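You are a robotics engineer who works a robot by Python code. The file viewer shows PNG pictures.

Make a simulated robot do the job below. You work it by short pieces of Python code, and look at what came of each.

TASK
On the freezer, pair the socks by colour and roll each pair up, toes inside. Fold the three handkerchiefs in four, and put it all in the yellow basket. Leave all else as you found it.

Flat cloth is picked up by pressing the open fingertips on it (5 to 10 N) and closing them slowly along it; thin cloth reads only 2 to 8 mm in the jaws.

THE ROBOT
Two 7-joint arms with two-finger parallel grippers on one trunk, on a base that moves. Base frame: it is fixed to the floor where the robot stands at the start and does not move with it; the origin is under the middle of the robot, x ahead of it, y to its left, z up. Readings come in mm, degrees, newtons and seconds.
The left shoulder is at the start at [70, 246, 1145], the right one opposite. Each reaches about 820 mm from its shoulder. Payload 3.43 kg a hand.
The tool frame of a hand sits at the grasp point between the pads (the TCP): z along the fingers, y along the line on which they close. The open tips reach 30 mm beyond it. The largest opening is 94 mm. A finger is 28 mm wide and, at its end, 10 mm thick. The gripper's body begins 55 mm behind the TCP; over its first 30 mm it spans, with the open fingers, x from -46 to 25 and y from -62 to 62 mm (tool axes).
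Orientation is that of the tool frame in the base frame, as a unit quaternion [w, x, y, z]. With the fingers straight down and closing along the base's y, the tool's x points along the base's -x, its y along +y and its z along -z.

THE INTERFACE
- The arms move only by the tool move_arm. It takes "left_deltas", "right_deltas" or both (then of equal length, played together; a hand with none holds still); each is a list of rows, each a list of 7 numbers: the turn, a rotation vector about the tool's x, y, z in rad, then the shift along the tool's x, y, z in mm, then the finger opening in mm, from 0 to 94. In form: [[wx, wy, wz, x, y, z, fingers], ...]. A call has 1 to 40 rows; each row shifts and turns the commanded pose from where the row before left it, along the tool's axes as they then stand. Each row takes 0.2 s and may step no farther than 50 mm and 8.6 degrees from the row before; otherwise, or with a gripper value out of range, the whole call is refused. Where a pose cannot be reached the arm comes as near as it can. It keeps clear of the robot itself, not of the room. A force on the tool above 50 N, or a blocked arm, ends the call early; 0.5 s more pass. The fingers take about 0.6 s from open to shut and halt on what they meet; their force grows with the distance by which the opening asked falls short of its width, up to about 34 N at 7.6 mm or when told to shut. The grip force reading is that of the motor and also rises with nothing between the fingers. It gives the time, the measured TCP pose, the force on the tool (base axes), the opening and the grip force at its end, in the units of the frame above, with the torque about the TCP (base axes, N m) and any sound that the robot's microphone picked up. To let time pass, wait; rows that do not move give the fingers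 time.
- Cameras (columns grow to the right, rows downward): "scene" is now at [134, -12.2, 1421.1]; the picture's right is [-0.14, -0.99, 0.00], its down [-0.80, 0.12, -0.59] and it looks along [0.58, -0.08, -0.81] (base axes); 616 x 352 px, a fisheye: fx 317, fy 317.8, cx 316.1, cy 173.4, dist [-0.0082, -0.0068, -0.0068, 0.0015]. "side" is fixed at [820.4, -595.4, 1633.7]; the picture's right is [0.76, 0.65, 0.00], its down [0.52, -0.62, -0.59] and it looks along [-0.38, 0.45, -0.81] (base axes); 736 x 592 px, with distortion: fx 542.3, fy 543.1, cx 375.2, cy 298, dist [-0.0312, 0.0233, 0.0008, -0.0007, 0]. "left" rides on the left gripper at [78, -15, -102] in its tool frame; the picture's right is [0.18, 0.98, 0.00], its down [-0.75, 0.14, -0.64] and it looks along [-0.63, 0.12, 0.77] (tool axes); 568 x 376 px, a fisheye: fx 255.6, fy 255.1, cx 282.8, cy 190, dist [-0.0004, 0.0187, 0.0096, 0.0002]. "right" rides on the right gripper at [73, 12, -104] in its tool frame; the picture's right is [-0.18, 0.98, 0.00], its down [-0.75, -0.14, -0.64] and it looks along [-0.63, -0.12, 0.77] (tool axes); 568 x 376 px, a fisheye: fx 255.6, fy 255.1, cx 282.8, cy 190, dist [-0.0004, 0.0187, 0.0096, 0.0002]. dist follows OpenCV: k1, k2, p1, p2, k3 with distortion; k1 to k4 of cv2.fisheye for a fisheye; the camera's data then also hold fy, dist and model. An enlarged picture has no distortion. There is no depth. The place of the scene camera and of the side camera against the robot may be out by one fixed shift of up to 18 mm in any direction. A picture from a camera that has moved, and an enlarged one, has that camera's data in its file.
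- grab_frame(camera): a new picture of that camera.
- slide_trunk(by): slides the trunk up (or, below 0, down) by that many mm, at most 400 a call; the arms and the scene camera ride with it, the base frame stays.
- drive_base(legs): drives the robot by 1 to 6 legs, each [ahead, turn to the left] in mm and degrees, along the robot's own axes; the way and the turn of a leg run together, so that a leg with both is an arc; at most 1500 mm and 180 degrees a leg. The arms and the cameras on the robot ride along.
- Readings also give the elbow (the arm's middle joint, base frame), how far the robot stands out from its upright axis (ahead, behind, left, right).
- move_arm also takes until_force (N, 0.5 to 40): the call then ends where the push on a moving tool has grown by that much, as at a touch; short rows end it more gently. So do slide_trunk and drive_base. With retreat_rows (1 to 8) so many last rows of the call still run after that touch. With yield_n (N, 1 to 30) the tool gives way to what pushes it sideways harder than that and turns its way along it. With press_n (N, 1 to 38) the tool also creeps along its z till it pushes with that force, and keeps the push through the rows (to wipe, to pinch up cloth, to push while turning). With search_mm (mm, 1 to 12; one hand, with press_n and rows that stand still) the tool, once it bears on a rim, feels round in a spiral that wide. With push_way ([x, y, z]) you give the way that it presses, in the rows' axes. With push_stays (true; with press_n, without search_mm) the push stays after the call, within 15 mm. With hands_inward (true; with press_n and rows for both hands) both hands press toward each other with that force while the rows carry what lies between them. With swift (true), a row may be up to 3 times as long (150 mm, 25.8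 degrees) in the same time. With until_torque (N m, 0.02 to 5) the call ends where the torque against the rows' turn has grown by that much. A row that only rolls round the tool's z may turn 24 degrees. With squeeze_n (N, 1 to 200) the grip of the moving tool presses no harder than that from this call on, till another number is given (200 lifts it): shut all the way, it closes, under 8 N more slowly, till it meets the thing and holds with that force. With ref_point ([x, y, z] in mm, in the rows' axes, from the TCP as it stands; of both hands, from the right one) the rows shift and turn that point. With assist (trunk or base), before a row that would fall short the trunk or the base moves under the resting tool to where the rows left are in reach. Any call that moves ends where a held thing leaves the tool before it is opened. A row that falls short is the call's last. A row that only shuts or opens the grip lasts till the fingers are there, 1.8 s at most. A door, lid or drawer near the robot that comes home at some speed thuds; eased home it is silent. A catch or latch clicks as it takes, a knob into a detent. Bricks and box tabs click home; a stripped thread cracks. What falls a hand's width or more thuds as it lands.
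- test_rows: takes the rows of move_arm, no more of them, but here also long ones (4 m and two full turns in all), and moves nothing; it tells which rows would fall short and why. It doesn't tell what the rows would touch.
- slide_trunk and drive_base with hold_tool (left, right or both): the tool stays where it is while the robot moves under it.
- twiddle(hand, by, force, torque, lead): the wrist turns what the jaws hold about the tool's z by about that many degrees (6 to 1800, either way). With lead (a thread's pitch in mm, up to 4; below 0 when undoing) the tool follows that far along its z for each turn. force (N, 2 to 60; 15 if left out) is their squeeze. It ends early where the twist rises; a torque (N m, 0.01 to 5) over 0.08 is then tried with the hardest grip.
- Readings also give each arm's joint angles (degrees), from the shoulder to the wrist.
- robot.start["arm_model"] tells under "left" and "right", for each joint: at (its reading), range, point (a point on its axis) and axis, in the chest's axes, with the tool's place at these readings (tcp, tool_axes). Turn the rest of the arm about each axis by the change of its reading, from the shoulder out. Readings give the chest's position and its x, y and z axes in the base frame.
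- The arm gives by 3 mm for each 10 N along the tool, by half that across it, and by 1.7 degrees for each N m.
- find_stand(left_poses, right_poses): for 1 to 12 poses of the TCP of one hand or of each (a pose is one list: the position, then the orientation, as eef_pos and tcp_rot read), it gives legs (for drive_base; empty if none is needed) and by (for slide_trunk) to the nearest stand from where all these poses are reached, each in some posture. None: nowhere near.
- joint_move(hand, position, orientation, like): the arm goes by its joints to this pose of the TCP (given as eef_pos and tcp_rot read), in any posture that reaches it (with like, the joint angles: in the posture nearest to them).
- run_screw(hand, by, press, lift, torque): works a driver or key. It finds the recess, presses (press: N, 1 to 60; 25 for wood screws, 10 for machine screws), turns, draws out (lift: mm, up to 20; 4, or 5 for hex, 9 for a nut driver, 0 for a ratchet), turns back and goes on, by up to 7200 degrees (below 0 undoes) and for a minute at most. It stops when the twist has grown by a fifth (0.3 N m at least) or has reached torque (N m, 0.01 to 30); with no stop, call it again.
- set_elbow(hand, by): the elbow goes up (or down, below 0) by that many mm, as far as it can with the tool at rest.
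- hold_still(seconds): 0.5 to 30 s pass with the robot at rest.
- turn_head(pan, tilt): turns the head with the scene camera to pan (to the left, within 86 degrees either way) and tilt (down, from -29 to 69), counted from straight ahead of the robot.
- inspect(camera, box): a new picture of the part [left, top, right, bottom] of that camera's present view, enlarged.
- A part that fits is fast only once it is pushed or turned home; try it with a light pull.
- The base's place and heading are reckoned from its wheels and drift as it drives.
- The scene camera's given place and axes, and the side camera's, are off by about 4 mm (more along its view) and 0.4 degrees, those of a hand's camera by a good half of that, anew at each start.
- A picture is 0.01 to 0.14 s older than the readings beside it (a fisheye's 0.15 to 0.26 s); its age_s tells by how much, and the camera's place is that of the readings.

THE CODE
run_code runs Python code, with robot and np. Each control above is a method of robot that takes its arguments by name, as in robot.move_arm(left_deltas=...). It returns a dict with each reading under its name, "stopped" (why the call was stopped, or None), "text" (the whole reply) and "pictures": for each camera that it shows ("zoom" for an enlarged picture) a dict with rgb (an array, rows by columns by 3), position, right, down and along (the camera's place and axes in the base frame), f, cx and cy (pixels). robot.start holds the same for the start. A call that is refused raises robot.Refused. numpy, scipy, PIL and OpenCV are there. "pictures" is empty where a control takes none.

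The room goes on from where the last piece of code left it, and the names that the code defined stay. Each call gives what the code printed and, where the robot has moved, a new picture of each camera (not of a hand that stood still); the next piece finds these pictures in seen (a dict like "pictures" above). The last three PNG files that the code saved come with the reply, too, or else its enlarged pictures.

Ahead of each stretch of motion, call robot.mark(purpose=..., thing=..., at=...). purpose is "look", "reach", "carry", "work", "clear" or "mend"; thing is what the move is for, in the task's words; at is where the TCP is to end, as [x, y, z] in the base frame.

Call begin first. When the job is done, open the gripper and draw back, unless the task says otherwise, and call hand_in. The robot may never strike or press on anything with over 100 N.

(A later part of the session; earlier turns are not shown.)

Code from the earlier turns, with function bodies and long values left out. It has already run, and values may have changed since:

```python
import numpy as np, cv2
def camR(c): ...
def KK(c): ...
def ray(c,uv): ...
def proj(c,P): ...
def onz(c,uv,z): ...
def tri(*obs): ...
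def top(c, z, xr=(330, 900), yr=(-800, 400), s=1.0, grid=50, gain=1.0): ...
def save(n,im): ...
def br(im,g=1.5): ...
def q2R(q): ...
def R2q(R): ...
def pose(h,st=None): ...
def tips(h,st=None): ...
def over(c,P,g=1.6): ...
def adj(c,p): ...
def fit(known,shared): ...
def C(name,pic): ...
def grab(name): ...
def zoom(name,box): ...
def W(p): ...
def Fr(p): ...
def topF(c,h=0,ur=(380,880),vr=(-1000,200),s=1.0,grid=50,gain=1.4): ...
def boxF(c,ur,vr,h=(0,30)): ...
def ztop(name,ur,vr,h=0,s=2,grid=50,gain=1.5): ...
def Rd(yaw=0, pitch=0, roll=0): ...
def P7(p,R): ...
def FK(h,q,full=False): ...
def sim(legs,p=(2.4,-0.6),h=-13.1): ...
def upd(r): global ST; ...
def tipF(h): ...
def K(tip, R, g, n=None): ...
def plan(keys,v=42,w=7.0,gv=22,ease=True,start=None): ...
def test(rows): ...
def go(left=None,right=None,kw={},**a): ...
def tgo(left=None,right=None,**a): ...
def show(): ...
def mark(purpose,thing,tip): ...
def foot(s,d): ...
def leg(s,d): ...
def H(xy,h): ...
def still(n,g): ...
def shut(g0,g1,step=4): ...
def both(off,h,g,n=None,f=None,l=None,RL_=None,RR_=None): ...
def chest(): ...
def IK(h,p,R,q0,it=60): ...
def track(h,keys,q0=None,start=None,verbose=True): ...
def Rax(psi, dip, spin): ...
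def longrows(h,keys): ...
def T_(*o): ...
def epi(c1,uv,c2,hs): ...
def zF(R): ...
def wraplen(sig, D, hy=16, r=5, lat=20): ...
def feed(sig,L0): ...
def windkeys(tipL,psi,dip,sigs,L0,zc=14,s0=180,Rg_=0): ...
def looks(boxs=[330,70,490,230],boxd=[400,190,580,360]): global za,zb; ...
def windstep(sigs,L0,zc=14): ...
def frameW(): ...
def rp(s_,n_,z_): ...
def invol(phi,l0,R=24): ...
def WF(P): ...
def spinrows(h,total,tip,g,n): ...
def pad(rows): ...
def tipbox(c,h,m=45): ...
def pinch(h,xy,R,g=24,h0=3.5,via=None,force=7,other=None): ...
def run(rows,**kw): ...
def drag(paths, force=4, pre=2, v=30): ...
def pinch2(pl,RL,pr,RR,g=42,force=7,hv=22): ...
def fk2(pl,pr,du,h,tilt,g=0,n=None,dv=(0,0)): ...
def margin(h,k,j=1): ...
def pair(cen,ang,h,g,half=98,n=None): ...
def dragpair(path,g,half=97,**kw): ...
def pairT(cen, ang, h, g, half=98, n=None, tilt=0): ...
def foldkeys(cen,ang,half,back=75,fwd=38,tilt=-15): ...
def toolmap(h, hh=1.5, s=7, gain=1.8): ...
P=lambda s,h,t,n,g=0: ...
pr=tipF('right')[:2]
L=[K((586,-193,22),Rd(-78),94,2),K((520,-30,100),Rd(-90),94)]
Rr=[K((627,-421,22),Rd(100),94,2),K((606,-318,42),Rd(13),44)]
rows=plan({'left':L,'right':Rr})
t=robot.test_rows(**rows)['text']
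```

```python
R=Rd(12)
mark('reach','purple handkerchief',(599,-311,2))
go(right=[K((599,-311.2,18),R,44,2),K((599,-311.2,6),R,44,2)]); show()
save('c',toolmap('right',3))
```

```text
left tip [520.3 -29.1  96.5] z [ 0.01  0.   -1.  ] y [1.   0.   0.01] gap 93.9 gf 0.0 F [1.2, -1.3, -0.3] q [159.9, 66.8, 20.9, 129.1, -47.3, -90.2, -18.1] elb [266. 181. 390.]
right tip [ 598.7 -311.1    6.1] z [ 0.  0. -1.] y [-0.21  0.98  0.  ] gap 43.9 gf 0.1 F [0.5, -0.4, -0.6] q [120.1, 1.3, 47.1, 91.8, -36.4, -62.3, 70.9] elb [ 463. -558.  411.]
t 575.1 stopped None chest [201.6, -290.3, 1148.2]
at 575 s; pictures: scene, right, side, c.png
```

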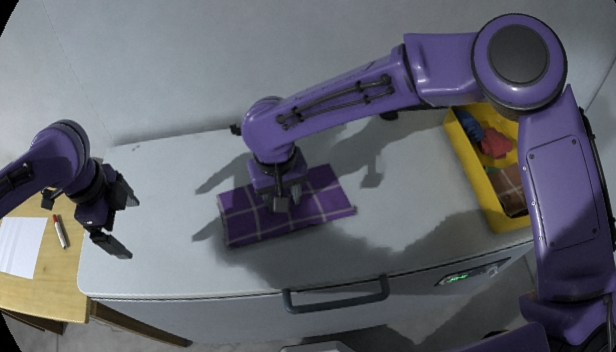

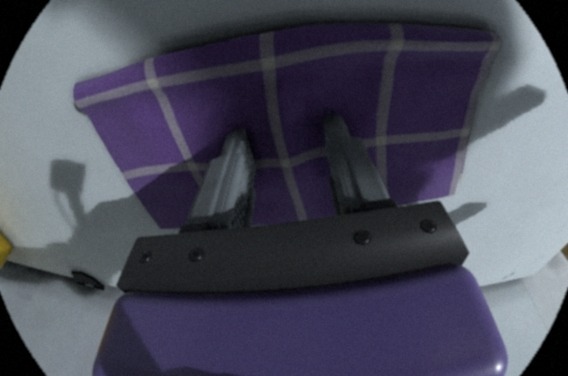

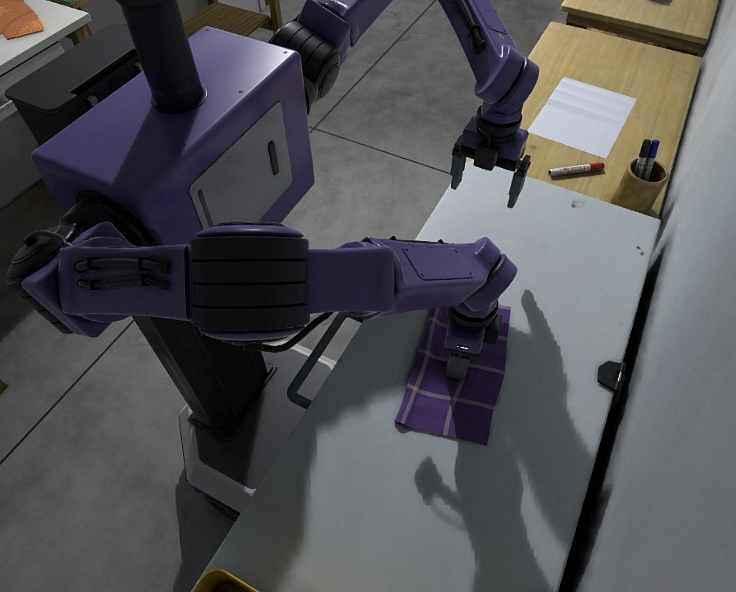

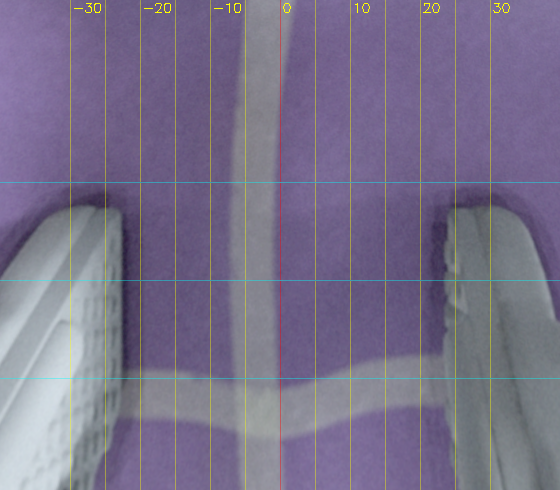

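```python
mark('work','purple handkerchief',(599,-311,3))
run({'right_deltas':still(4,44)+shut(44,12,3.5)+still(1,12)},press_n=7); show()
save('a',br(zoom('right',[200,20,380,200])['rgb'],1.7))
save('b',br(zoom('side',[420,335,520,415])['rgb'],2.0))
```

```text
left tip [519.5 -29.   96.8] z [ 0.01  0.   -1.  ] y [1.   0.   0.01] gap 93.9 gf 0.0 F [0.6, -1.1, -0.1] q [159.9, 66.8, 20.9, 129.1, -47.3, -90.2, -18.1] elb [267. 180. 390.]
right tip [ 599.1 -310.7    2.3] z [ 0.01  0.   -1.  ] y [-0.21  0.98  0.  ] gap 12.2 gf 1.8 F [0.2, -0.6, 9.3] q [119.9, 0.7, 46.5, 91.4, -36.5, -61.5, 70.7] elb [ 464. -555.  410.]
t 580.9 stopped None chest [200.7, -290.4, 1148.2]
at 581 s; pictures: scene, right, side, a.png, b.png
```

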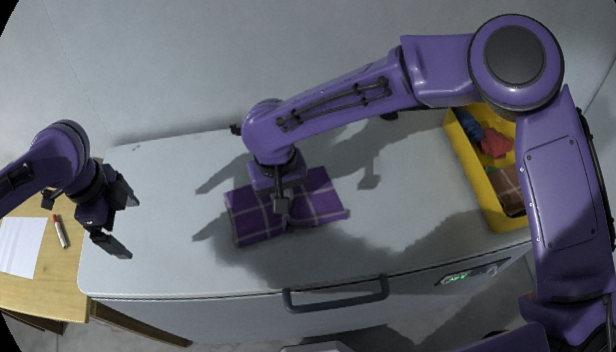

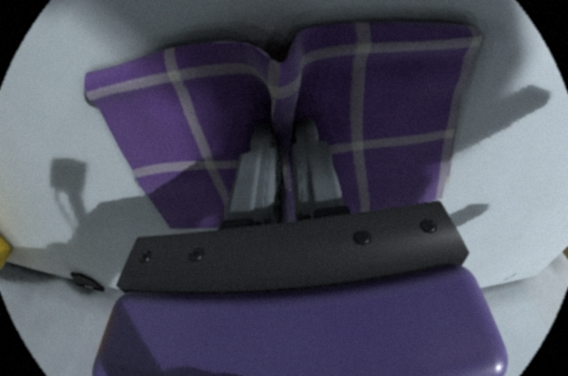

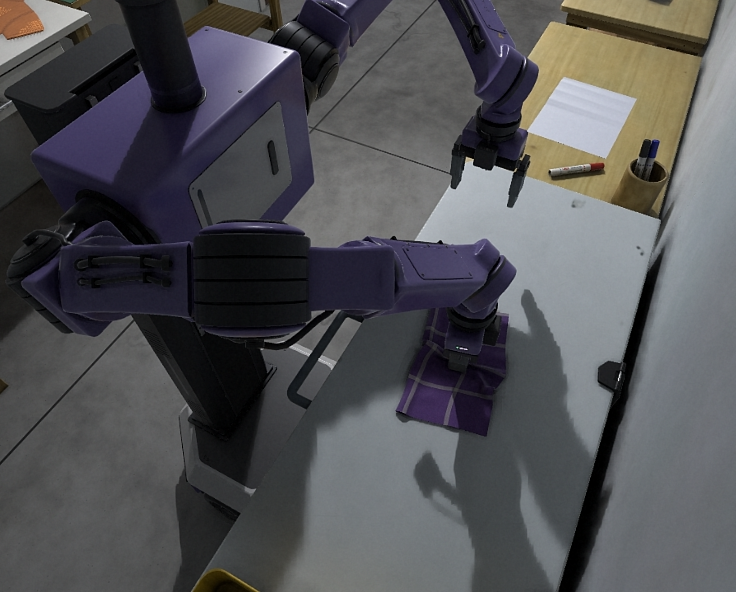

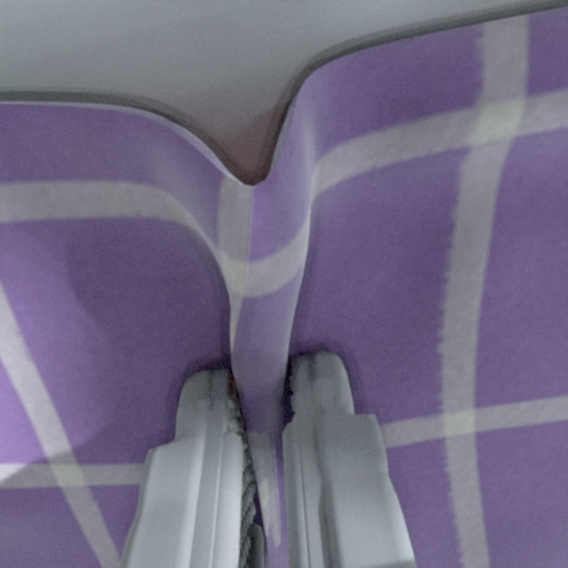

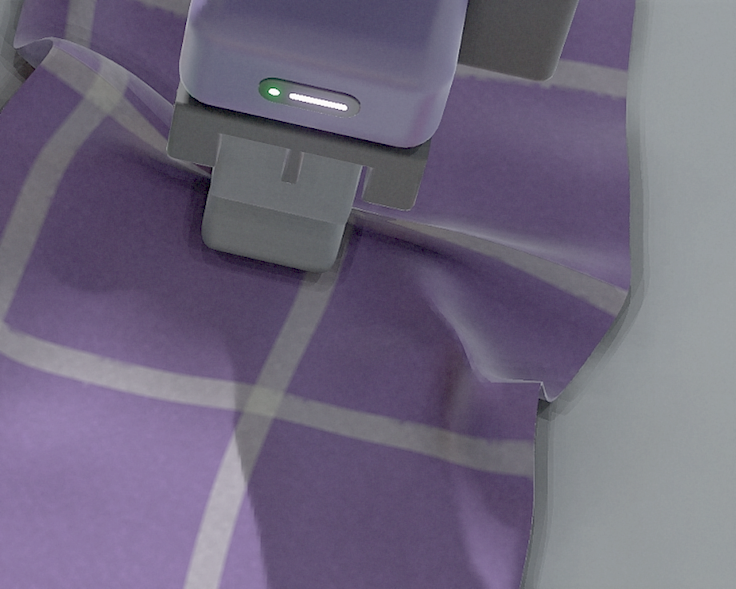

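```python
run({'right_deltas':[[0,0,0,0,0,-5.0,12.0]]+still(1,12)+shut(12,0,4)+still(1,0)}); show()
save('a',br(zoom('right',[200,20,380,200])['rgb'],1.7))
save('b',br(zoom('side',[420,335,520,415])['rgb'],2.0))
```

```text
left tip [520.3 -29.1  96.5] z [ 0.01  0.   -1.  ] y [1.   0.   0.01] gap 93.9 gf 0.1 F [0.9, -1.1, -0.6] q [159.9, 66.8, 20.9, 129.1, -47.3, -90.2, -18.1] elb [266. 181. 390.]
right tip [ 599.4 -311.3    4. ] z [ 0. -0. -1.] y [-0.21  0.98 -0.  ] gap 2.9 gf 12.7 F [0.8, -0.7, -0.2] q [120.2, 0.7, 46.5, 91.5, -35.9, -61.9, 70.6] elb [ 463. -555.  411.]
t 587.3 stopped None chest [201.6, -290.3, 1148.2]
at 587 s; pictures: scene, right, side, a.png, b.png
```

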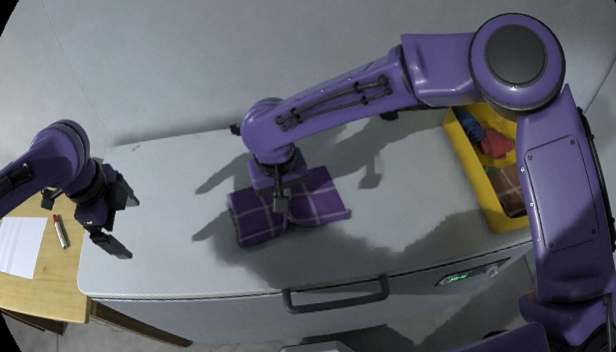

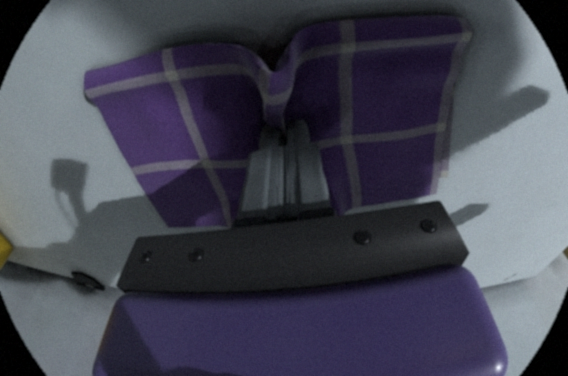

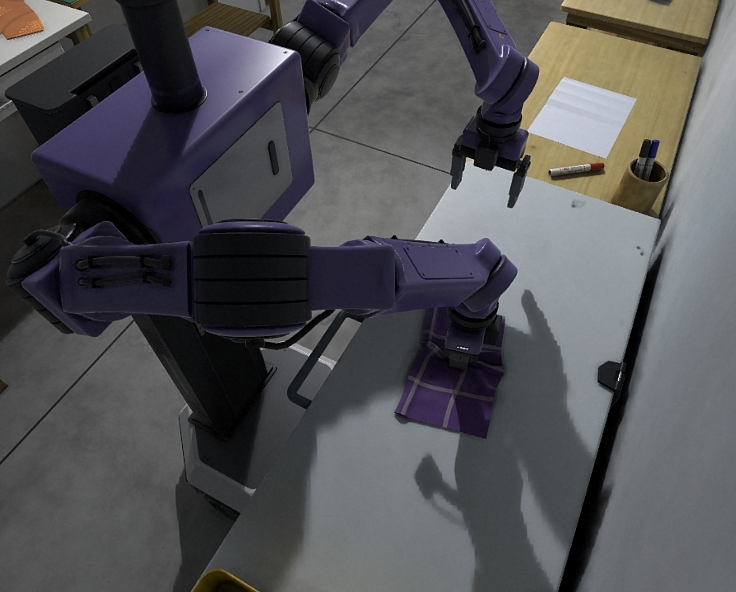

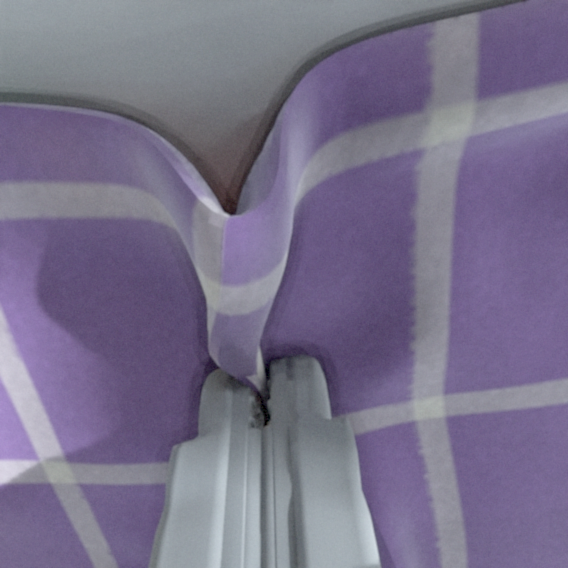

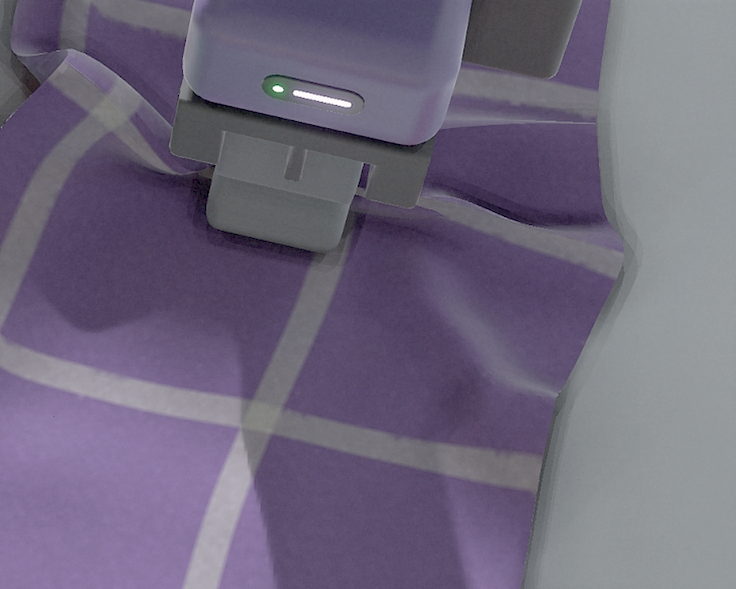

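```python
mark('work','purple handkerchief',(599,-311,68))
go(right=[K((599,-311,68),Rd(12),0,5)]); show()
save('a',ztop('scene',(500,700),(-440,-180),2,3.5,grid=20,gain=1.9))
save('b',br(zoom('side',[380,280,530,440])['rgb'],1.9))
save('c',br(zoom('right',[130,0,440,230])['rgb'],1.5))
```

```text
left tip [520.2 -29.   96.4] z [ 0.01  0.   -1.  ] y [1.   0.   0.01] gap 93.9 gf 0.0 F [0.8, -1.3, -0.3] q [159.9, 66.8, 20.9, 129.1, -47.2, -90.2, -18.1] elb [266. 181. 390.]
right tip [ 598.9 -311.2   68. ] z [-0.  0. -1.] y [-0.21  0.98  0.  ] gap 2.9 gf 13.8 F [0.9, -1.1, -1.6] q [126.4, 3.9, 50.5, 92.4, -29.0, -70.0, 71.0] elb [ 447. -570.  440.]
t 589.0 stopped None chest [201.6, -290.2, 1148.0]
at 589 s; pictures: scene, right, side, a.png, b.png, c.png
```

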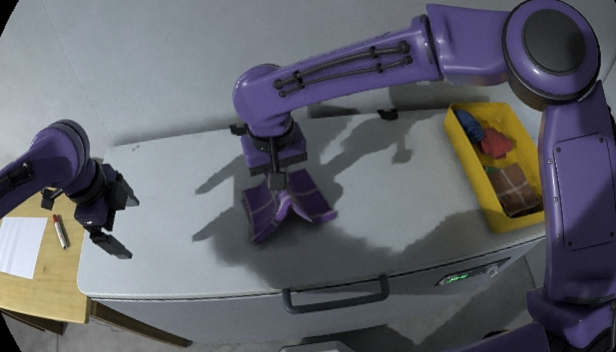

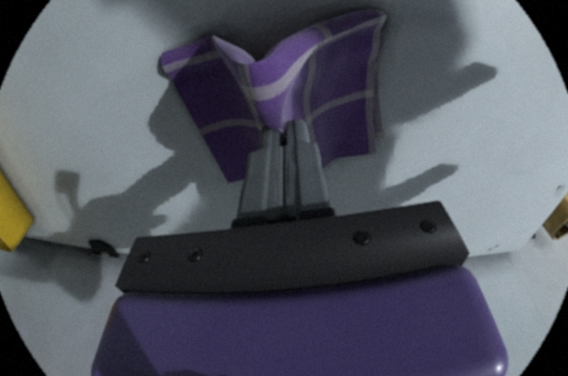

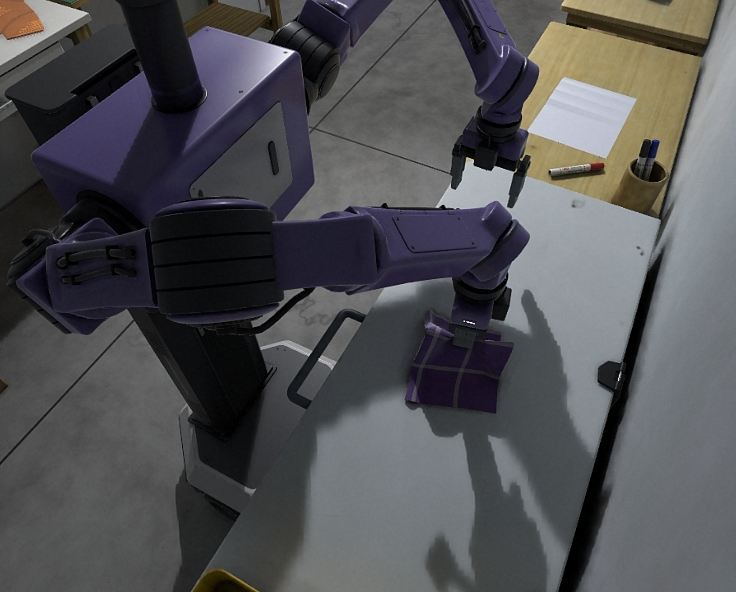

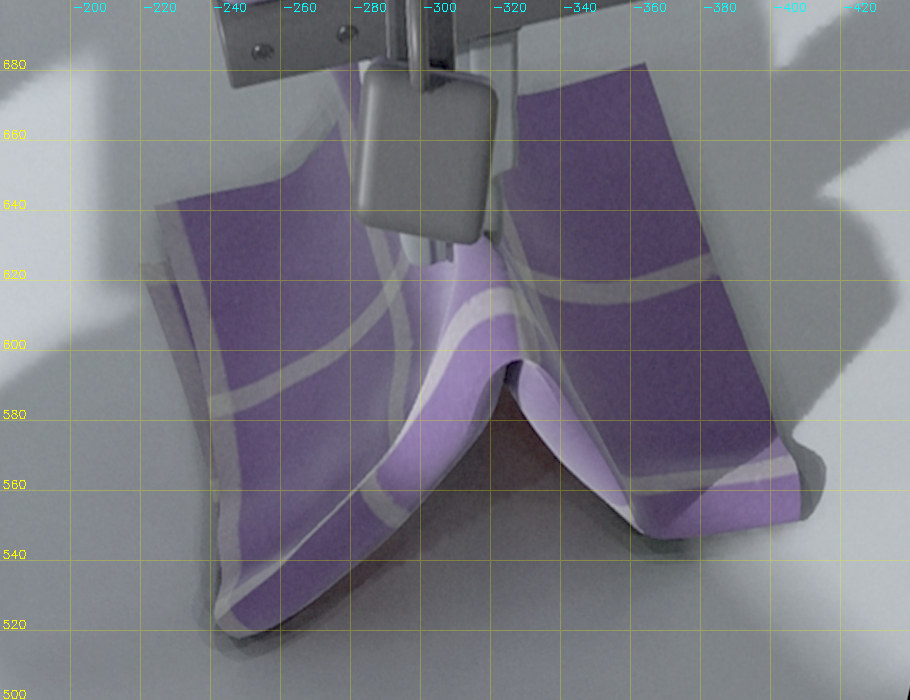

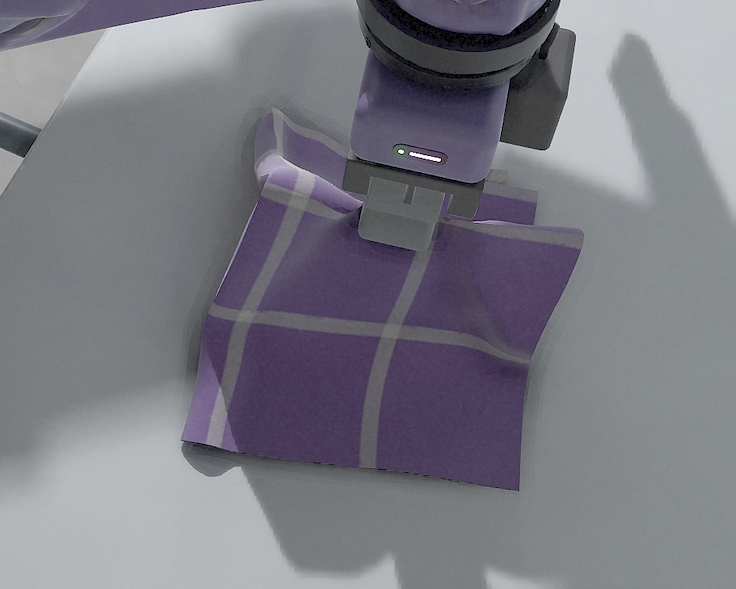

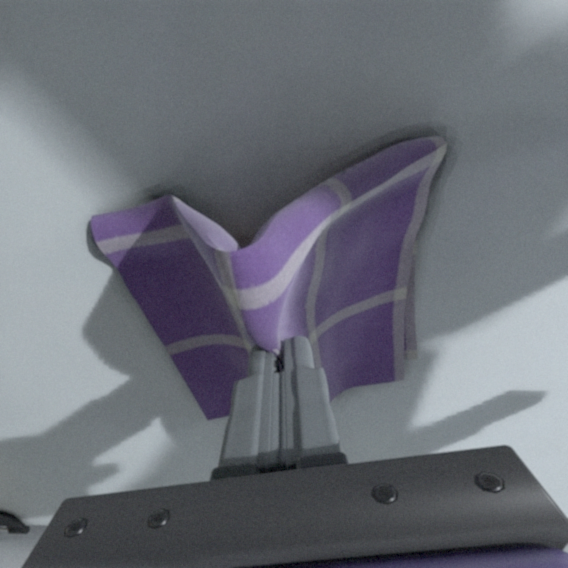

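```python
mark('work','purple handkerchief',(560,-440,178))
go(right=[K((596,-318,135),Rd(10),0,4),K((562,-440,178),Rd(0),0,5)]); show()
c=grab('right'); save('c',br(c['rgb'],1.4))
save('a',br(zoom('scene',[270,110,440,270])['rgb'],1.3))
save('b',br(zoom('side',[330,330,500,500])['rgb'],1.7))
```

```text
left tip [520.3 -28.9  96.4] z [ 0.01  0.   -1.  ] y [1.   0.   0.01] gap 93.9 gf 0.1 F [0.7, -1.5, -0.7] q [160.0, 66.8, 20.9, 129.1, -47.2, -90.2, -18.1] elb [266. 181. 390.]
right tip [ 561.6 -440.1  177. ] z [ 0.    0.01 -1.  ] y [0.   1.   0.01] gap 2.9 gf 12.8 F [0.1, 0.3, -0.5] q [148.8, 27.7, 44.9, 112.2, -21.0, -80.7, 77.4] elb [ 359. -689.  500.]
t 591.6 stopped None chest [201.7, -290.1, 1147.7]
at 593 s; pictures: scene, right, side, c.png, a.png, b.png
```

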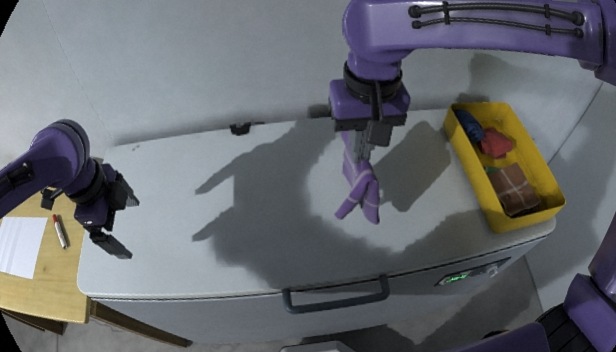

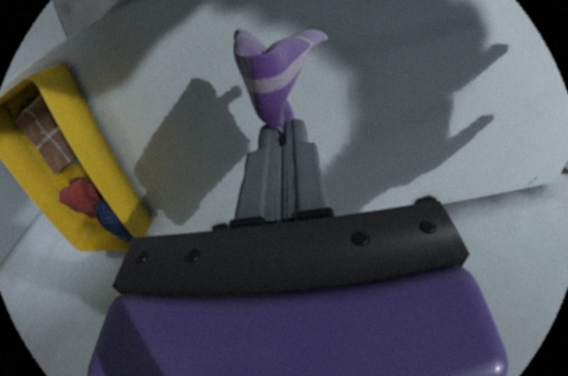

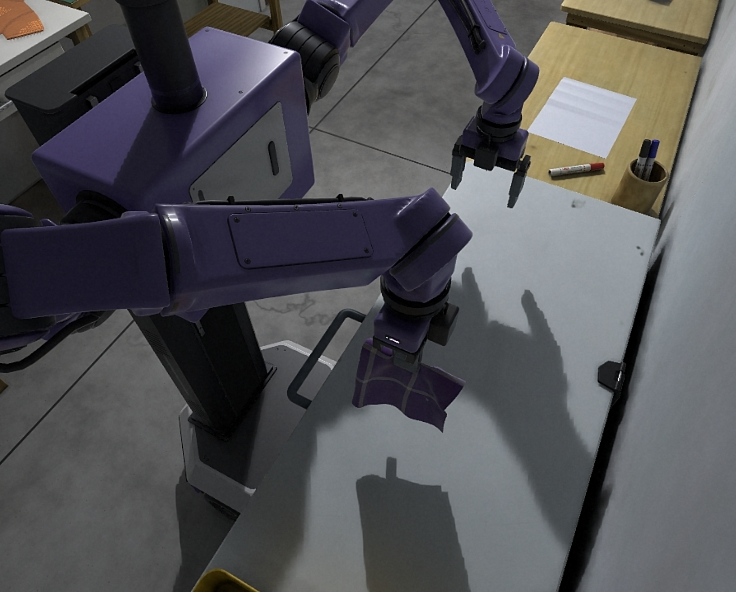

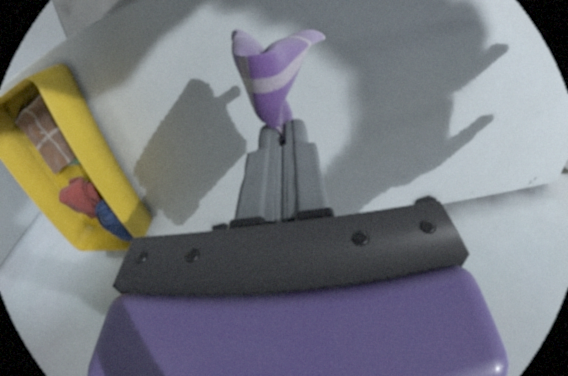

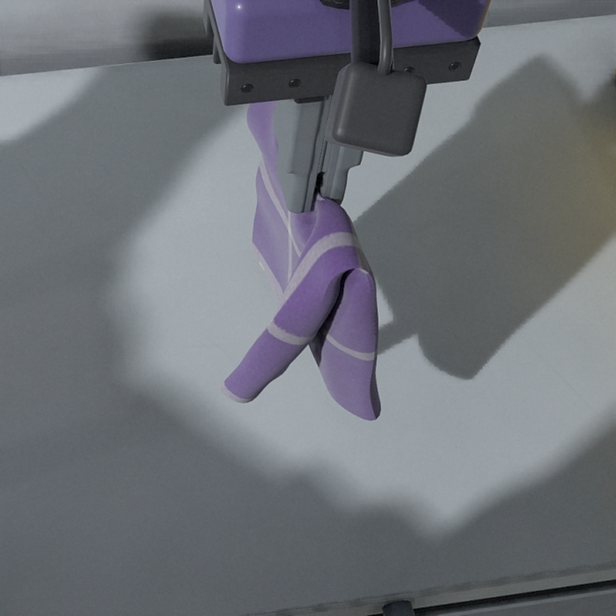

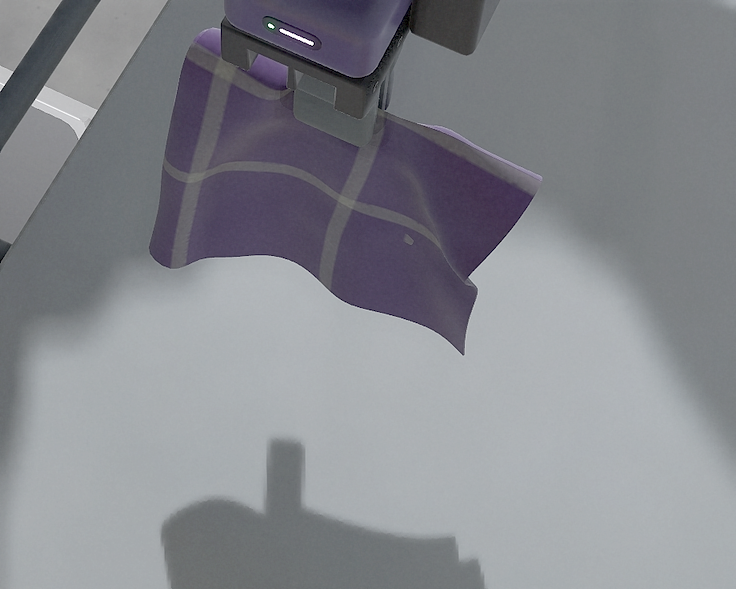

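```python
R=Rd(0)
mark('carry','purple handkerchief',(537,-868,27))
r1=plan({'right':[K((540,-715,170),R,0,7),K((537,-768,136),R,0,3),K((537,-806,92),R,0,3),K((537,-842,52),R,0,3),K((537,-868,28),R,0,3)]})
t=robot.test_rows(**r1)['text'];print(t,len(r1['right_deltas']))
if 'every row' in t:
    run(r1); show()
    c=grab('right'); save('c',br(c['rgb'],1.7))
    save('a',br(zoom('scene',[455,130,565,240])['rgb'],1.4))
```

```text
every row is in reach 21
left tip [520.3 -29.2  96.5] z [ 0.01  0.   -1.  ] y [1.   0.   0.01] gap 93.9 gf 0.1 F [0.3, -1.5, -0.4] q [159.9, 66.8, 20.9, 129.1, -47.3, -90.1, -18.1] elb [267. 180. 390.]
right tip [ 537.4 -869.9   28.6] z [ 0. -0. -1.] y [-0.  1. -0.] gap 2.9 gf 12.8 F [0.2, 0.6, -0.5] q [148.0, 101.9, 34.3, 100.0, -61.8, -114.3, 41.2] elb [ 201. -861.  234.]
t 597.9 stopped None chest [201.7, -290.5, 1148.4]
at 598 s; pictures: scene, right, side, c.png, a.png
```

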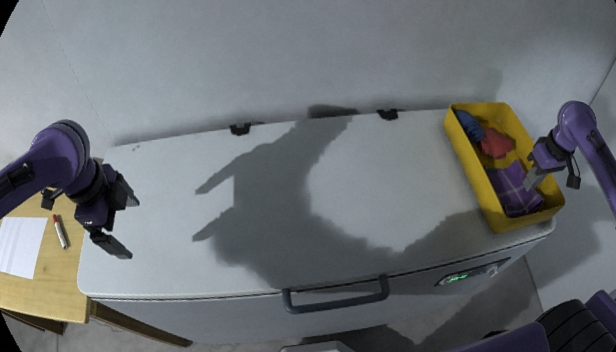

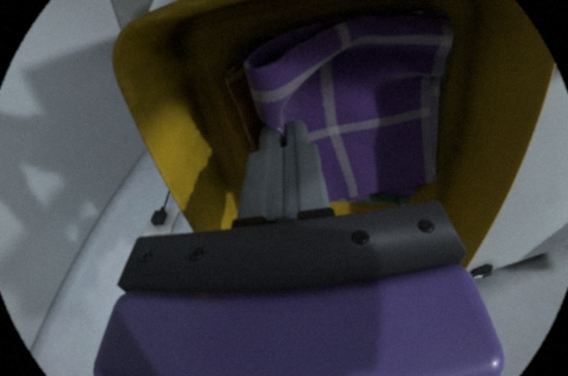

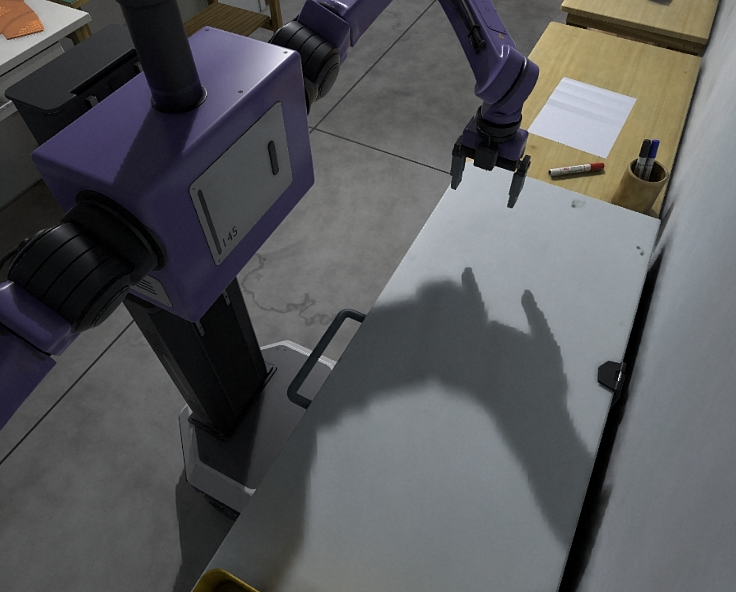

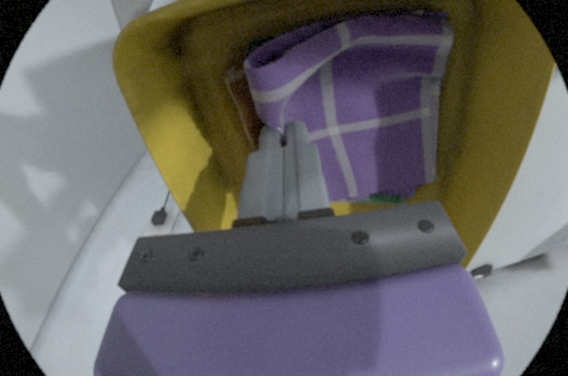

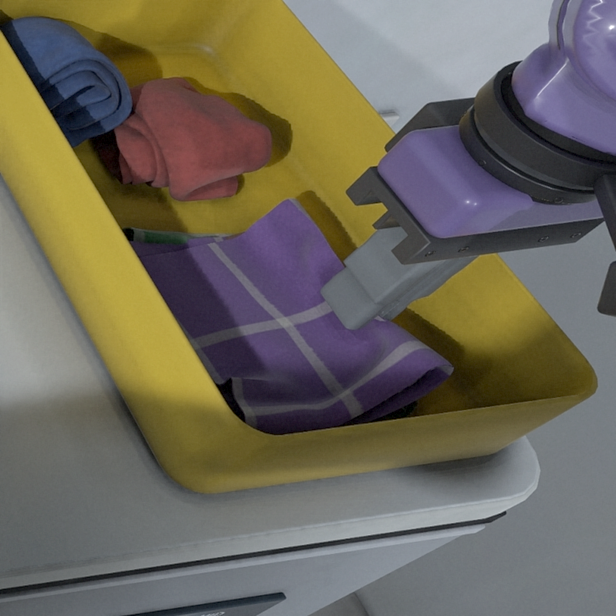

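```python
R=Rd(0)
mark('clear','purple handkerchief',(545,-860,100))
go(right=[K((537,-874,23),R,0,2),K((537,-874,23),R,26,3),K((537,-877,58),R,28,2.5),K((540,-862,100),Rd(25),45,3),K((545,-860,100),Rd(80),88)]); show()
zr=zoom('right',[130,0,440,260]); save('c',br(zr['rgb'],1.8))
za=zoom('scene',[455,130,565,240]); save('a',br(za['rgb'],1.4))
```

```text
left tip [520.2 -29.3  96.6] z [ 0.01  0.   -1.  ] y [1.   0.   0.01] gap 93.9 gf 0.0 F [0.5, -1.0, -0.2] q [159.9, 66.8, 20.9, 129.1, -47.3, -90.1, -18.1] elb [267. 180. 390.]
right tip [ 545.  -859.8  100.5] z [-0.  0. -1.] y [-0.98  0.17  0.  ] gap 87.9 gf 0.1 F [2.9, -1.6, -0.5] q [152.5, 97.3, 38.2, 99.9, -49.4, -127.1, -29.1] elb [ 216. -864.  256.]
t 602.5 stopped None chest [201.6, -290.6, 1148.4]
at 602 s; pictures: scene, right, side, c.png, a.png
```

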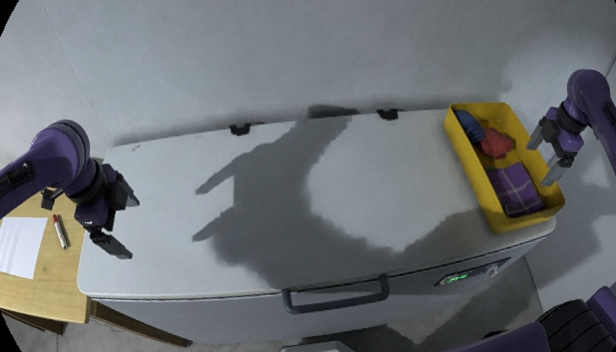

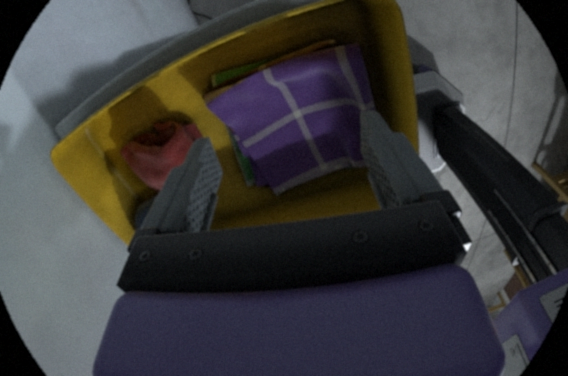

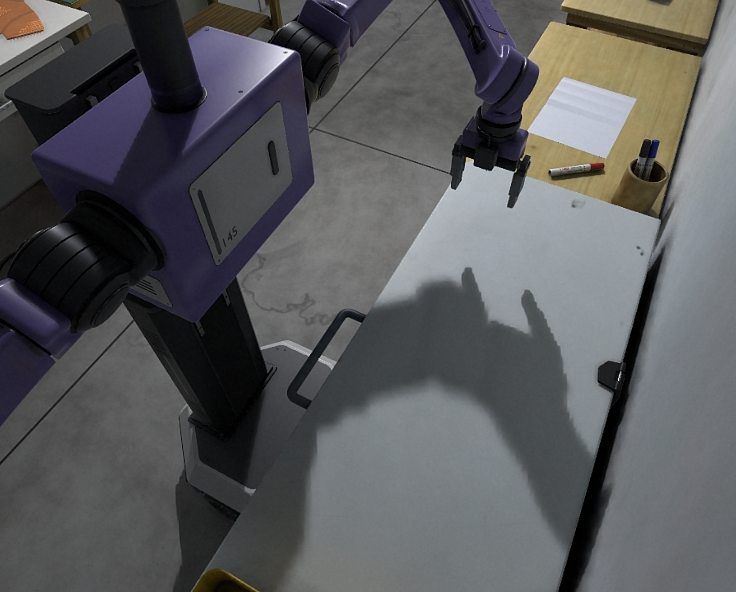

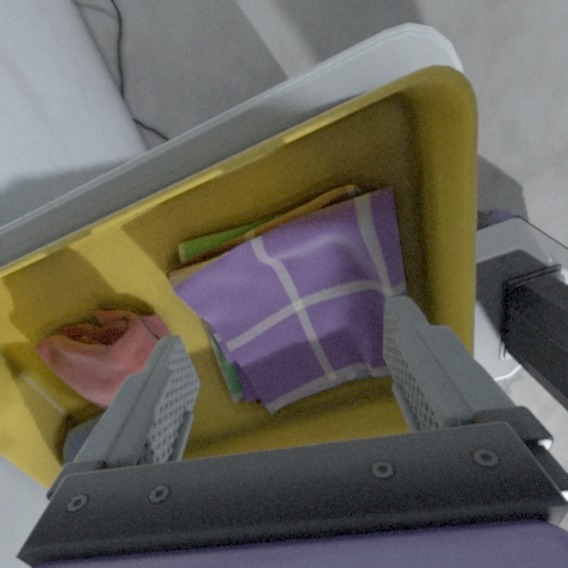

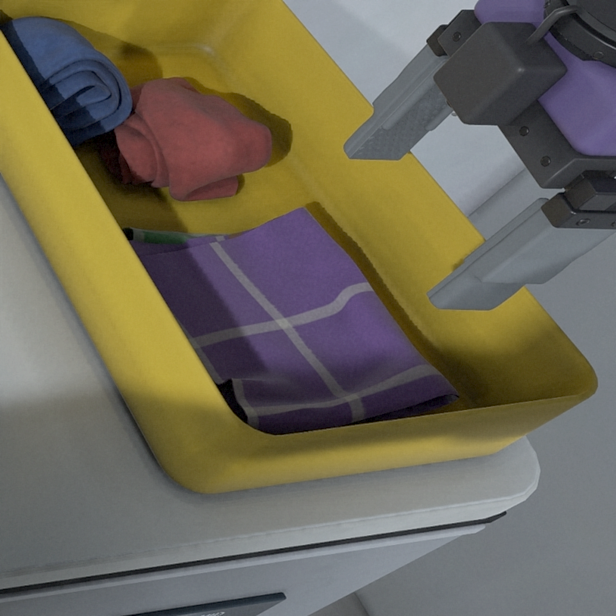

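```python
za=zoom('scene',[455,130,565,240])
zr=robot.grab_frame(camera='right')
print(zr.keys())
```

```text
dict_keys(['stopped', 'text', 'taken', 'pictures'])
at 602 s; pictures: 840_zoom.png
```

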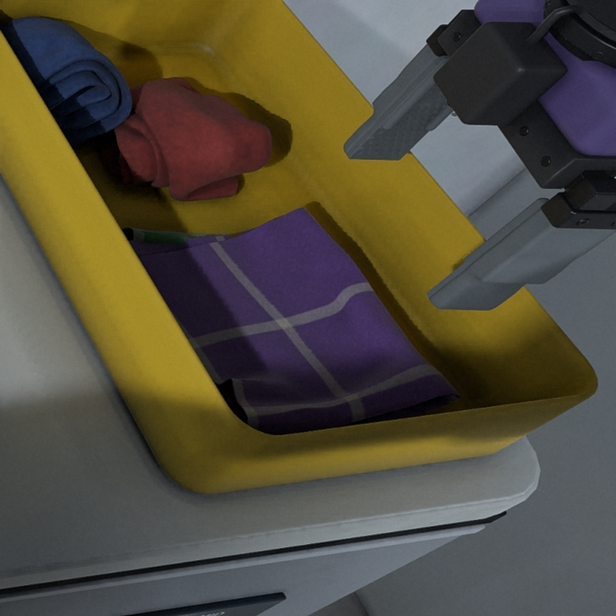

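```python
cr=grab('right'); cs=grab('side')
print(type(cr), [a for a in dir(cr) if not a.startswith('_')] if not isinstance(cr,dict) else cr.keys())
import inspect as _ins
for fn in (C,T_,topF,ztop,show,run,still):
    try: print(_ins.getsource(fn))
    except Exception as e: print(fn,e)
```

```text
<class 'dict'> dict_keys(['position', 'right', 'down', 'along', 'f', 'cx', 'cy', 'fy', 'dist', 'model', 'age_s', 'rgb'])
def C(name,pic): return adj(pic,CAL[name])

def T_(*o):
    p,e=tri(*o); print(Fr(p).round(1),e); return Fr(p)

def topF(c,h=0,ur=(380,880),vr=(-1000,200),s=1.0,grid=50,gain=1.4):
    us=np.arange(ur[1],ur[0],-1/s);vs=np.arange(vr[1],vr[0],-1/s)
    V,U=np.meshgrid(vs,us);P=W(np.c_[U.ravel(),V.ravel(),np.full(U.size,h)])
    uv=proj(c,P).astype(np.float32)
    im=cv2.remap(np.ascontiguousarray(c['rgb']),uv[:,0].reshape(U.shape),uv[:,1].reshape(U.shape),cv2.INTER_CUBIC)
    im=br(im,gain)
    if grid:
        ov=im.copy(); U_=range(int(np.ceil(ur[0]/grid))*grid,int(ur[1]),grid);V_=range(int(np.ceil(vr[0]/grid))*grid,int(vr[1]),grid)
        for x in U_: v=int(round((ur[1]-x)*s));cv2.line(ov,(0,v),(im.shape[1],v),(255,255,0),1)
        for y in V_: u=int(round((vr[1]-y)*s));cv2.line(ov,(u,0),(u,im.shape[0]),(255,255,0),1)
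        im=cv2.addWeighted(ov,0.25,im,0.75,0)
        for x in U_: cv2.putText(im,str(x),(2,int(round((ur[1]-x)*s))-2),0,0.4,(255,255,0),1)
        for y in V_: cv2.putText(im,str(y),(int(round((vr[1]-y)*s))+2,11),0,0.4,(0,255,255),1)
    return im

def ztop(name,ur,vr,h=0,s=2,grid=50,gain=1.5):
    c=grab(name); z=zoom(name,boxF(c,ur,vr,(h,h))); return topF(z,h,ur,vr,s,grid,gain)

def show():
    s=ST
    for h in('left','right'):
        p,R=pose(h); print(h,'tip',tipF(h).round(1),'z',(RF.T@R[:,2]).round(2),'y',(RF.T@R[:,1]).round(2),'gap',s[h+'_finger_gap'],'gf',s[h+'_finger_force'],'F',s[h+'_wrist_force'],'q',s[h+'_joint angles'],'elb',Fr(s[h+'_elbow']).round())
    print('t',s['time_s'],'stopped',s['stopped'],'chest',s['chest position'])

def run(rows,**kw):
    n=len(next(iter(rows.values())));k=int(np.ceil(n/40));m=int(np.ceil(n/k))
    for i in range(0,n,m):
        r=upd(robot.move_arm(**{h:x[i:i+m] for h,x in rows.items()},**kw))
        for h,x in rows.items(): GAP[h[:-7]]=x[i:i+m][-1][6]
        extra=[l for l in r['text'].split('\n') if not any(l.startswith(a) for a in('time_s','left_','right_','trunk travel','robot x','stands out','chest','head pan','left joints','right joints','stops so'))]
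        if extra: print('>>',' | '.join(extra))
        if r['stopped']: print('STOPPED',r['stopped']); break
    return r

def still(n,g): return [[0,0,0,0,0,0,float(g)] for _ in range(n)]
at 602 s; pictures: none, as the robot has not moved
```

```python
bx=boxF(cs,(440,790),(-935,-715),(0,75))
print(bx)
zs=zoom('side',bx)
save('a_side',br(zs['rgb'],1.5))
save('b_right',cv2.resize(br(cr['rgb'],1.5),None,fx=2,fy=2,interpolation=cv2.INTER_CUBIC))
save('c_top',topF(za,15,(440,790),(-940,-710),2.5,25,1.5))
show()
```

```text
[np.float64(71.01601532368016), np.float64(544.8525930574413), np.float64(492.7412686368566), 592]
left tip [520.2 -29.3  96.6] z [ 0.01  0.   -1.  ] y [1.   0.   0.01] gap 93.9 gf 0.0 F [0.5, -1.0, -0.2] q [159.9, 66.8, 20.9, 129.1, -47.3, -90.1, -18.1] elb [267. 180. 390.]
right tip [ 545.  -859.8  100.5] z [-0.  0. -1.] y [-0.98  0.17  0.  ] gap 87.9 gf 0.1 F [2.9, -1.6, -0.5] q [152.5, 97.3, 38.2, 99.9, -49.4, -127.1, -29.1] elb [ 216. -864.  256.]
t 602.5 stopped None chest [201.6, -290.6, 1148.4]
at 602 s; pictures: a_side.png, b_right.png, c_top.png
```

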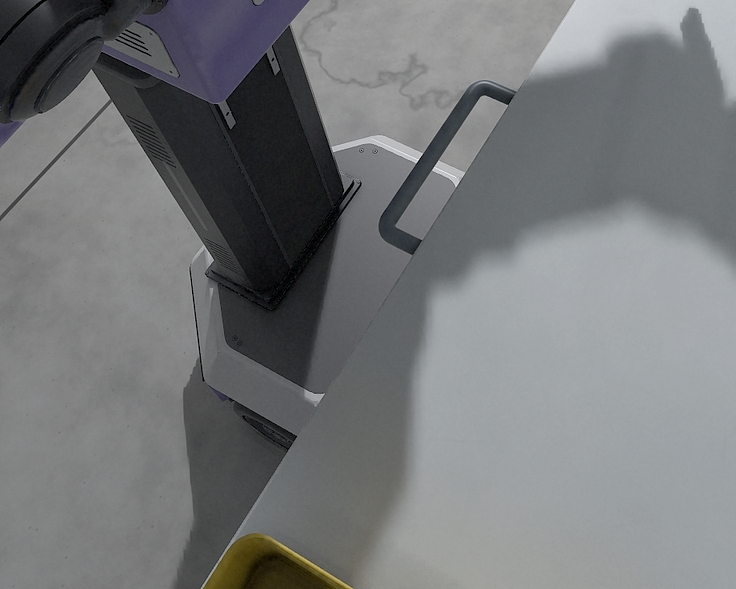

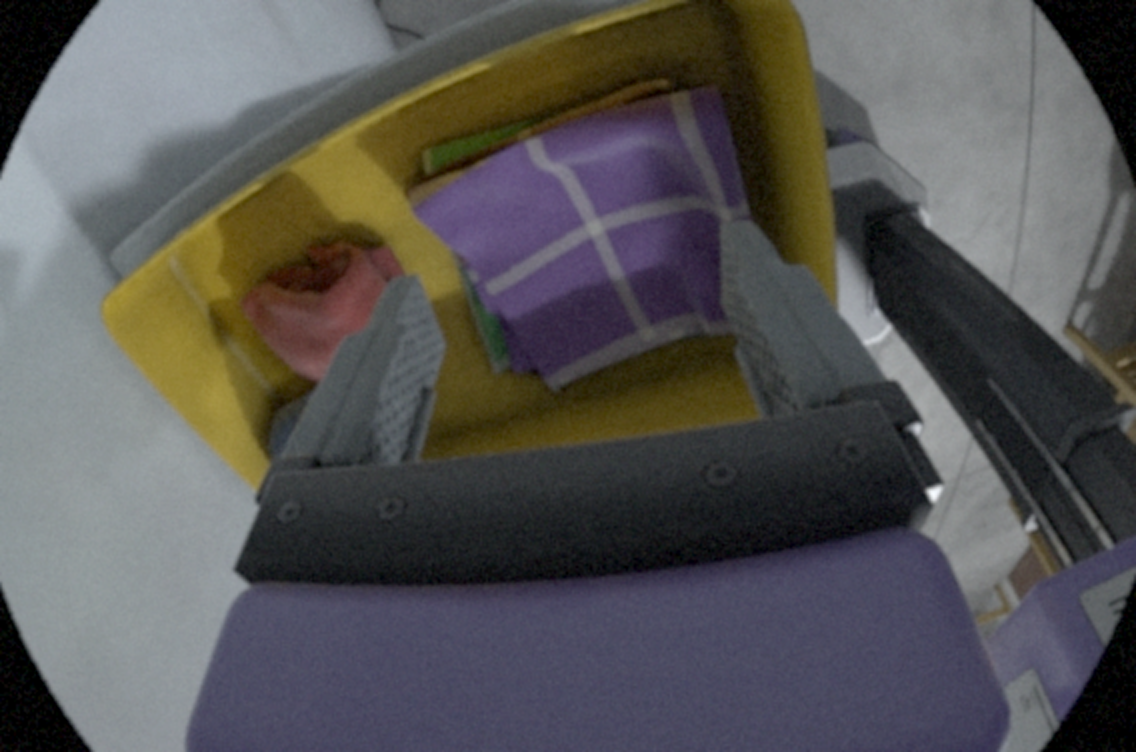

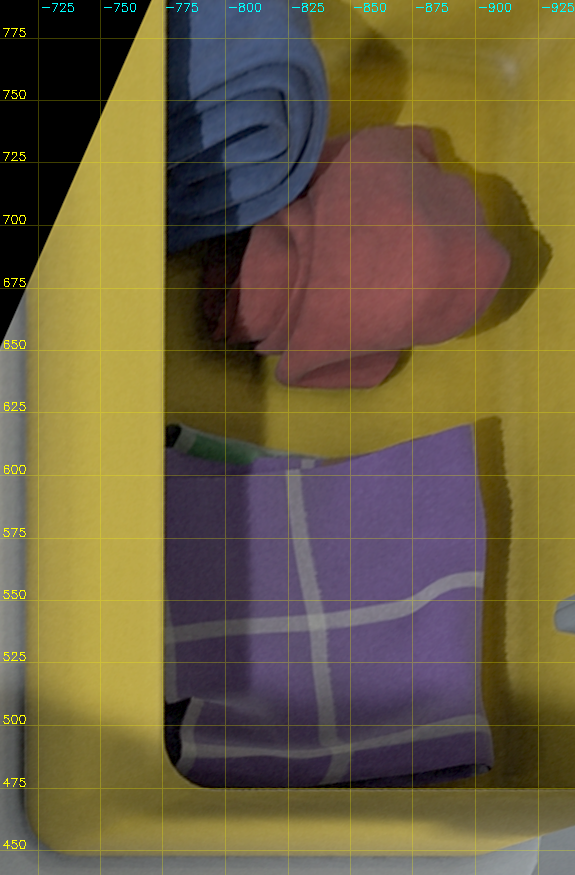

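```python
T_((za,(280,322)),(cr,(598/2,228/2)))
T_((za,(350,291)),(cr,(552/2,170/2)))
T_((za,(372,286)),(cr,(533/2,141/2)))
T_((za,(304,209)),(cr,(416/2,207/2)))
T_((za,(456,393)),(cr,(718/2,89/2)))
T_((za,(216,243)),(cr,(490/2,290/2)))
zr=zoom('right',[190,30,390,210])
save('a_zr',br(zr['rgb'],1.5))
```

```text
[ 541.1 -836.5   13.7] [1.7, 1.7]
[ 548.3 -874.6   28.9] [1.0, 1.0]
[ 550.3 -889.1   29.1] [0.4, 0.4]
[ 608.  -881.9   29.8] [0.8, 0.8]
[ 476.  -887.2   33.4] [1.5, 1.5]
[ 599.3 -826.1   17.6] [0.4, 0.4]
at 602 s; pictures: a_zr.png
```

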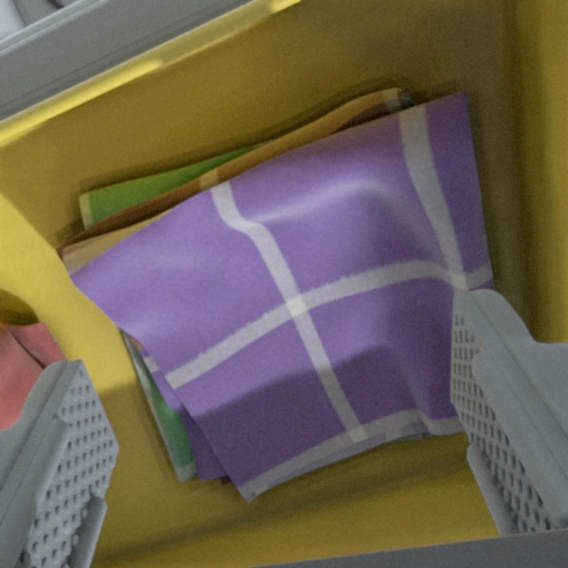

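```python
keys=[K((535,-850,150),Rd(80),94),K((480,-800,210),Rd(80),94)]
rows=plan({'right':keys})
t=robot.test_rows(**rows)['text']; print(t)
if 'short' not in t.lower() or 'no row' in t.lower() or 'all' in t.lower():
    pass
print(len(rows['right_deltas']))
```

```text
every row is in reach
5
at 602 s; pictures: scene, side
```

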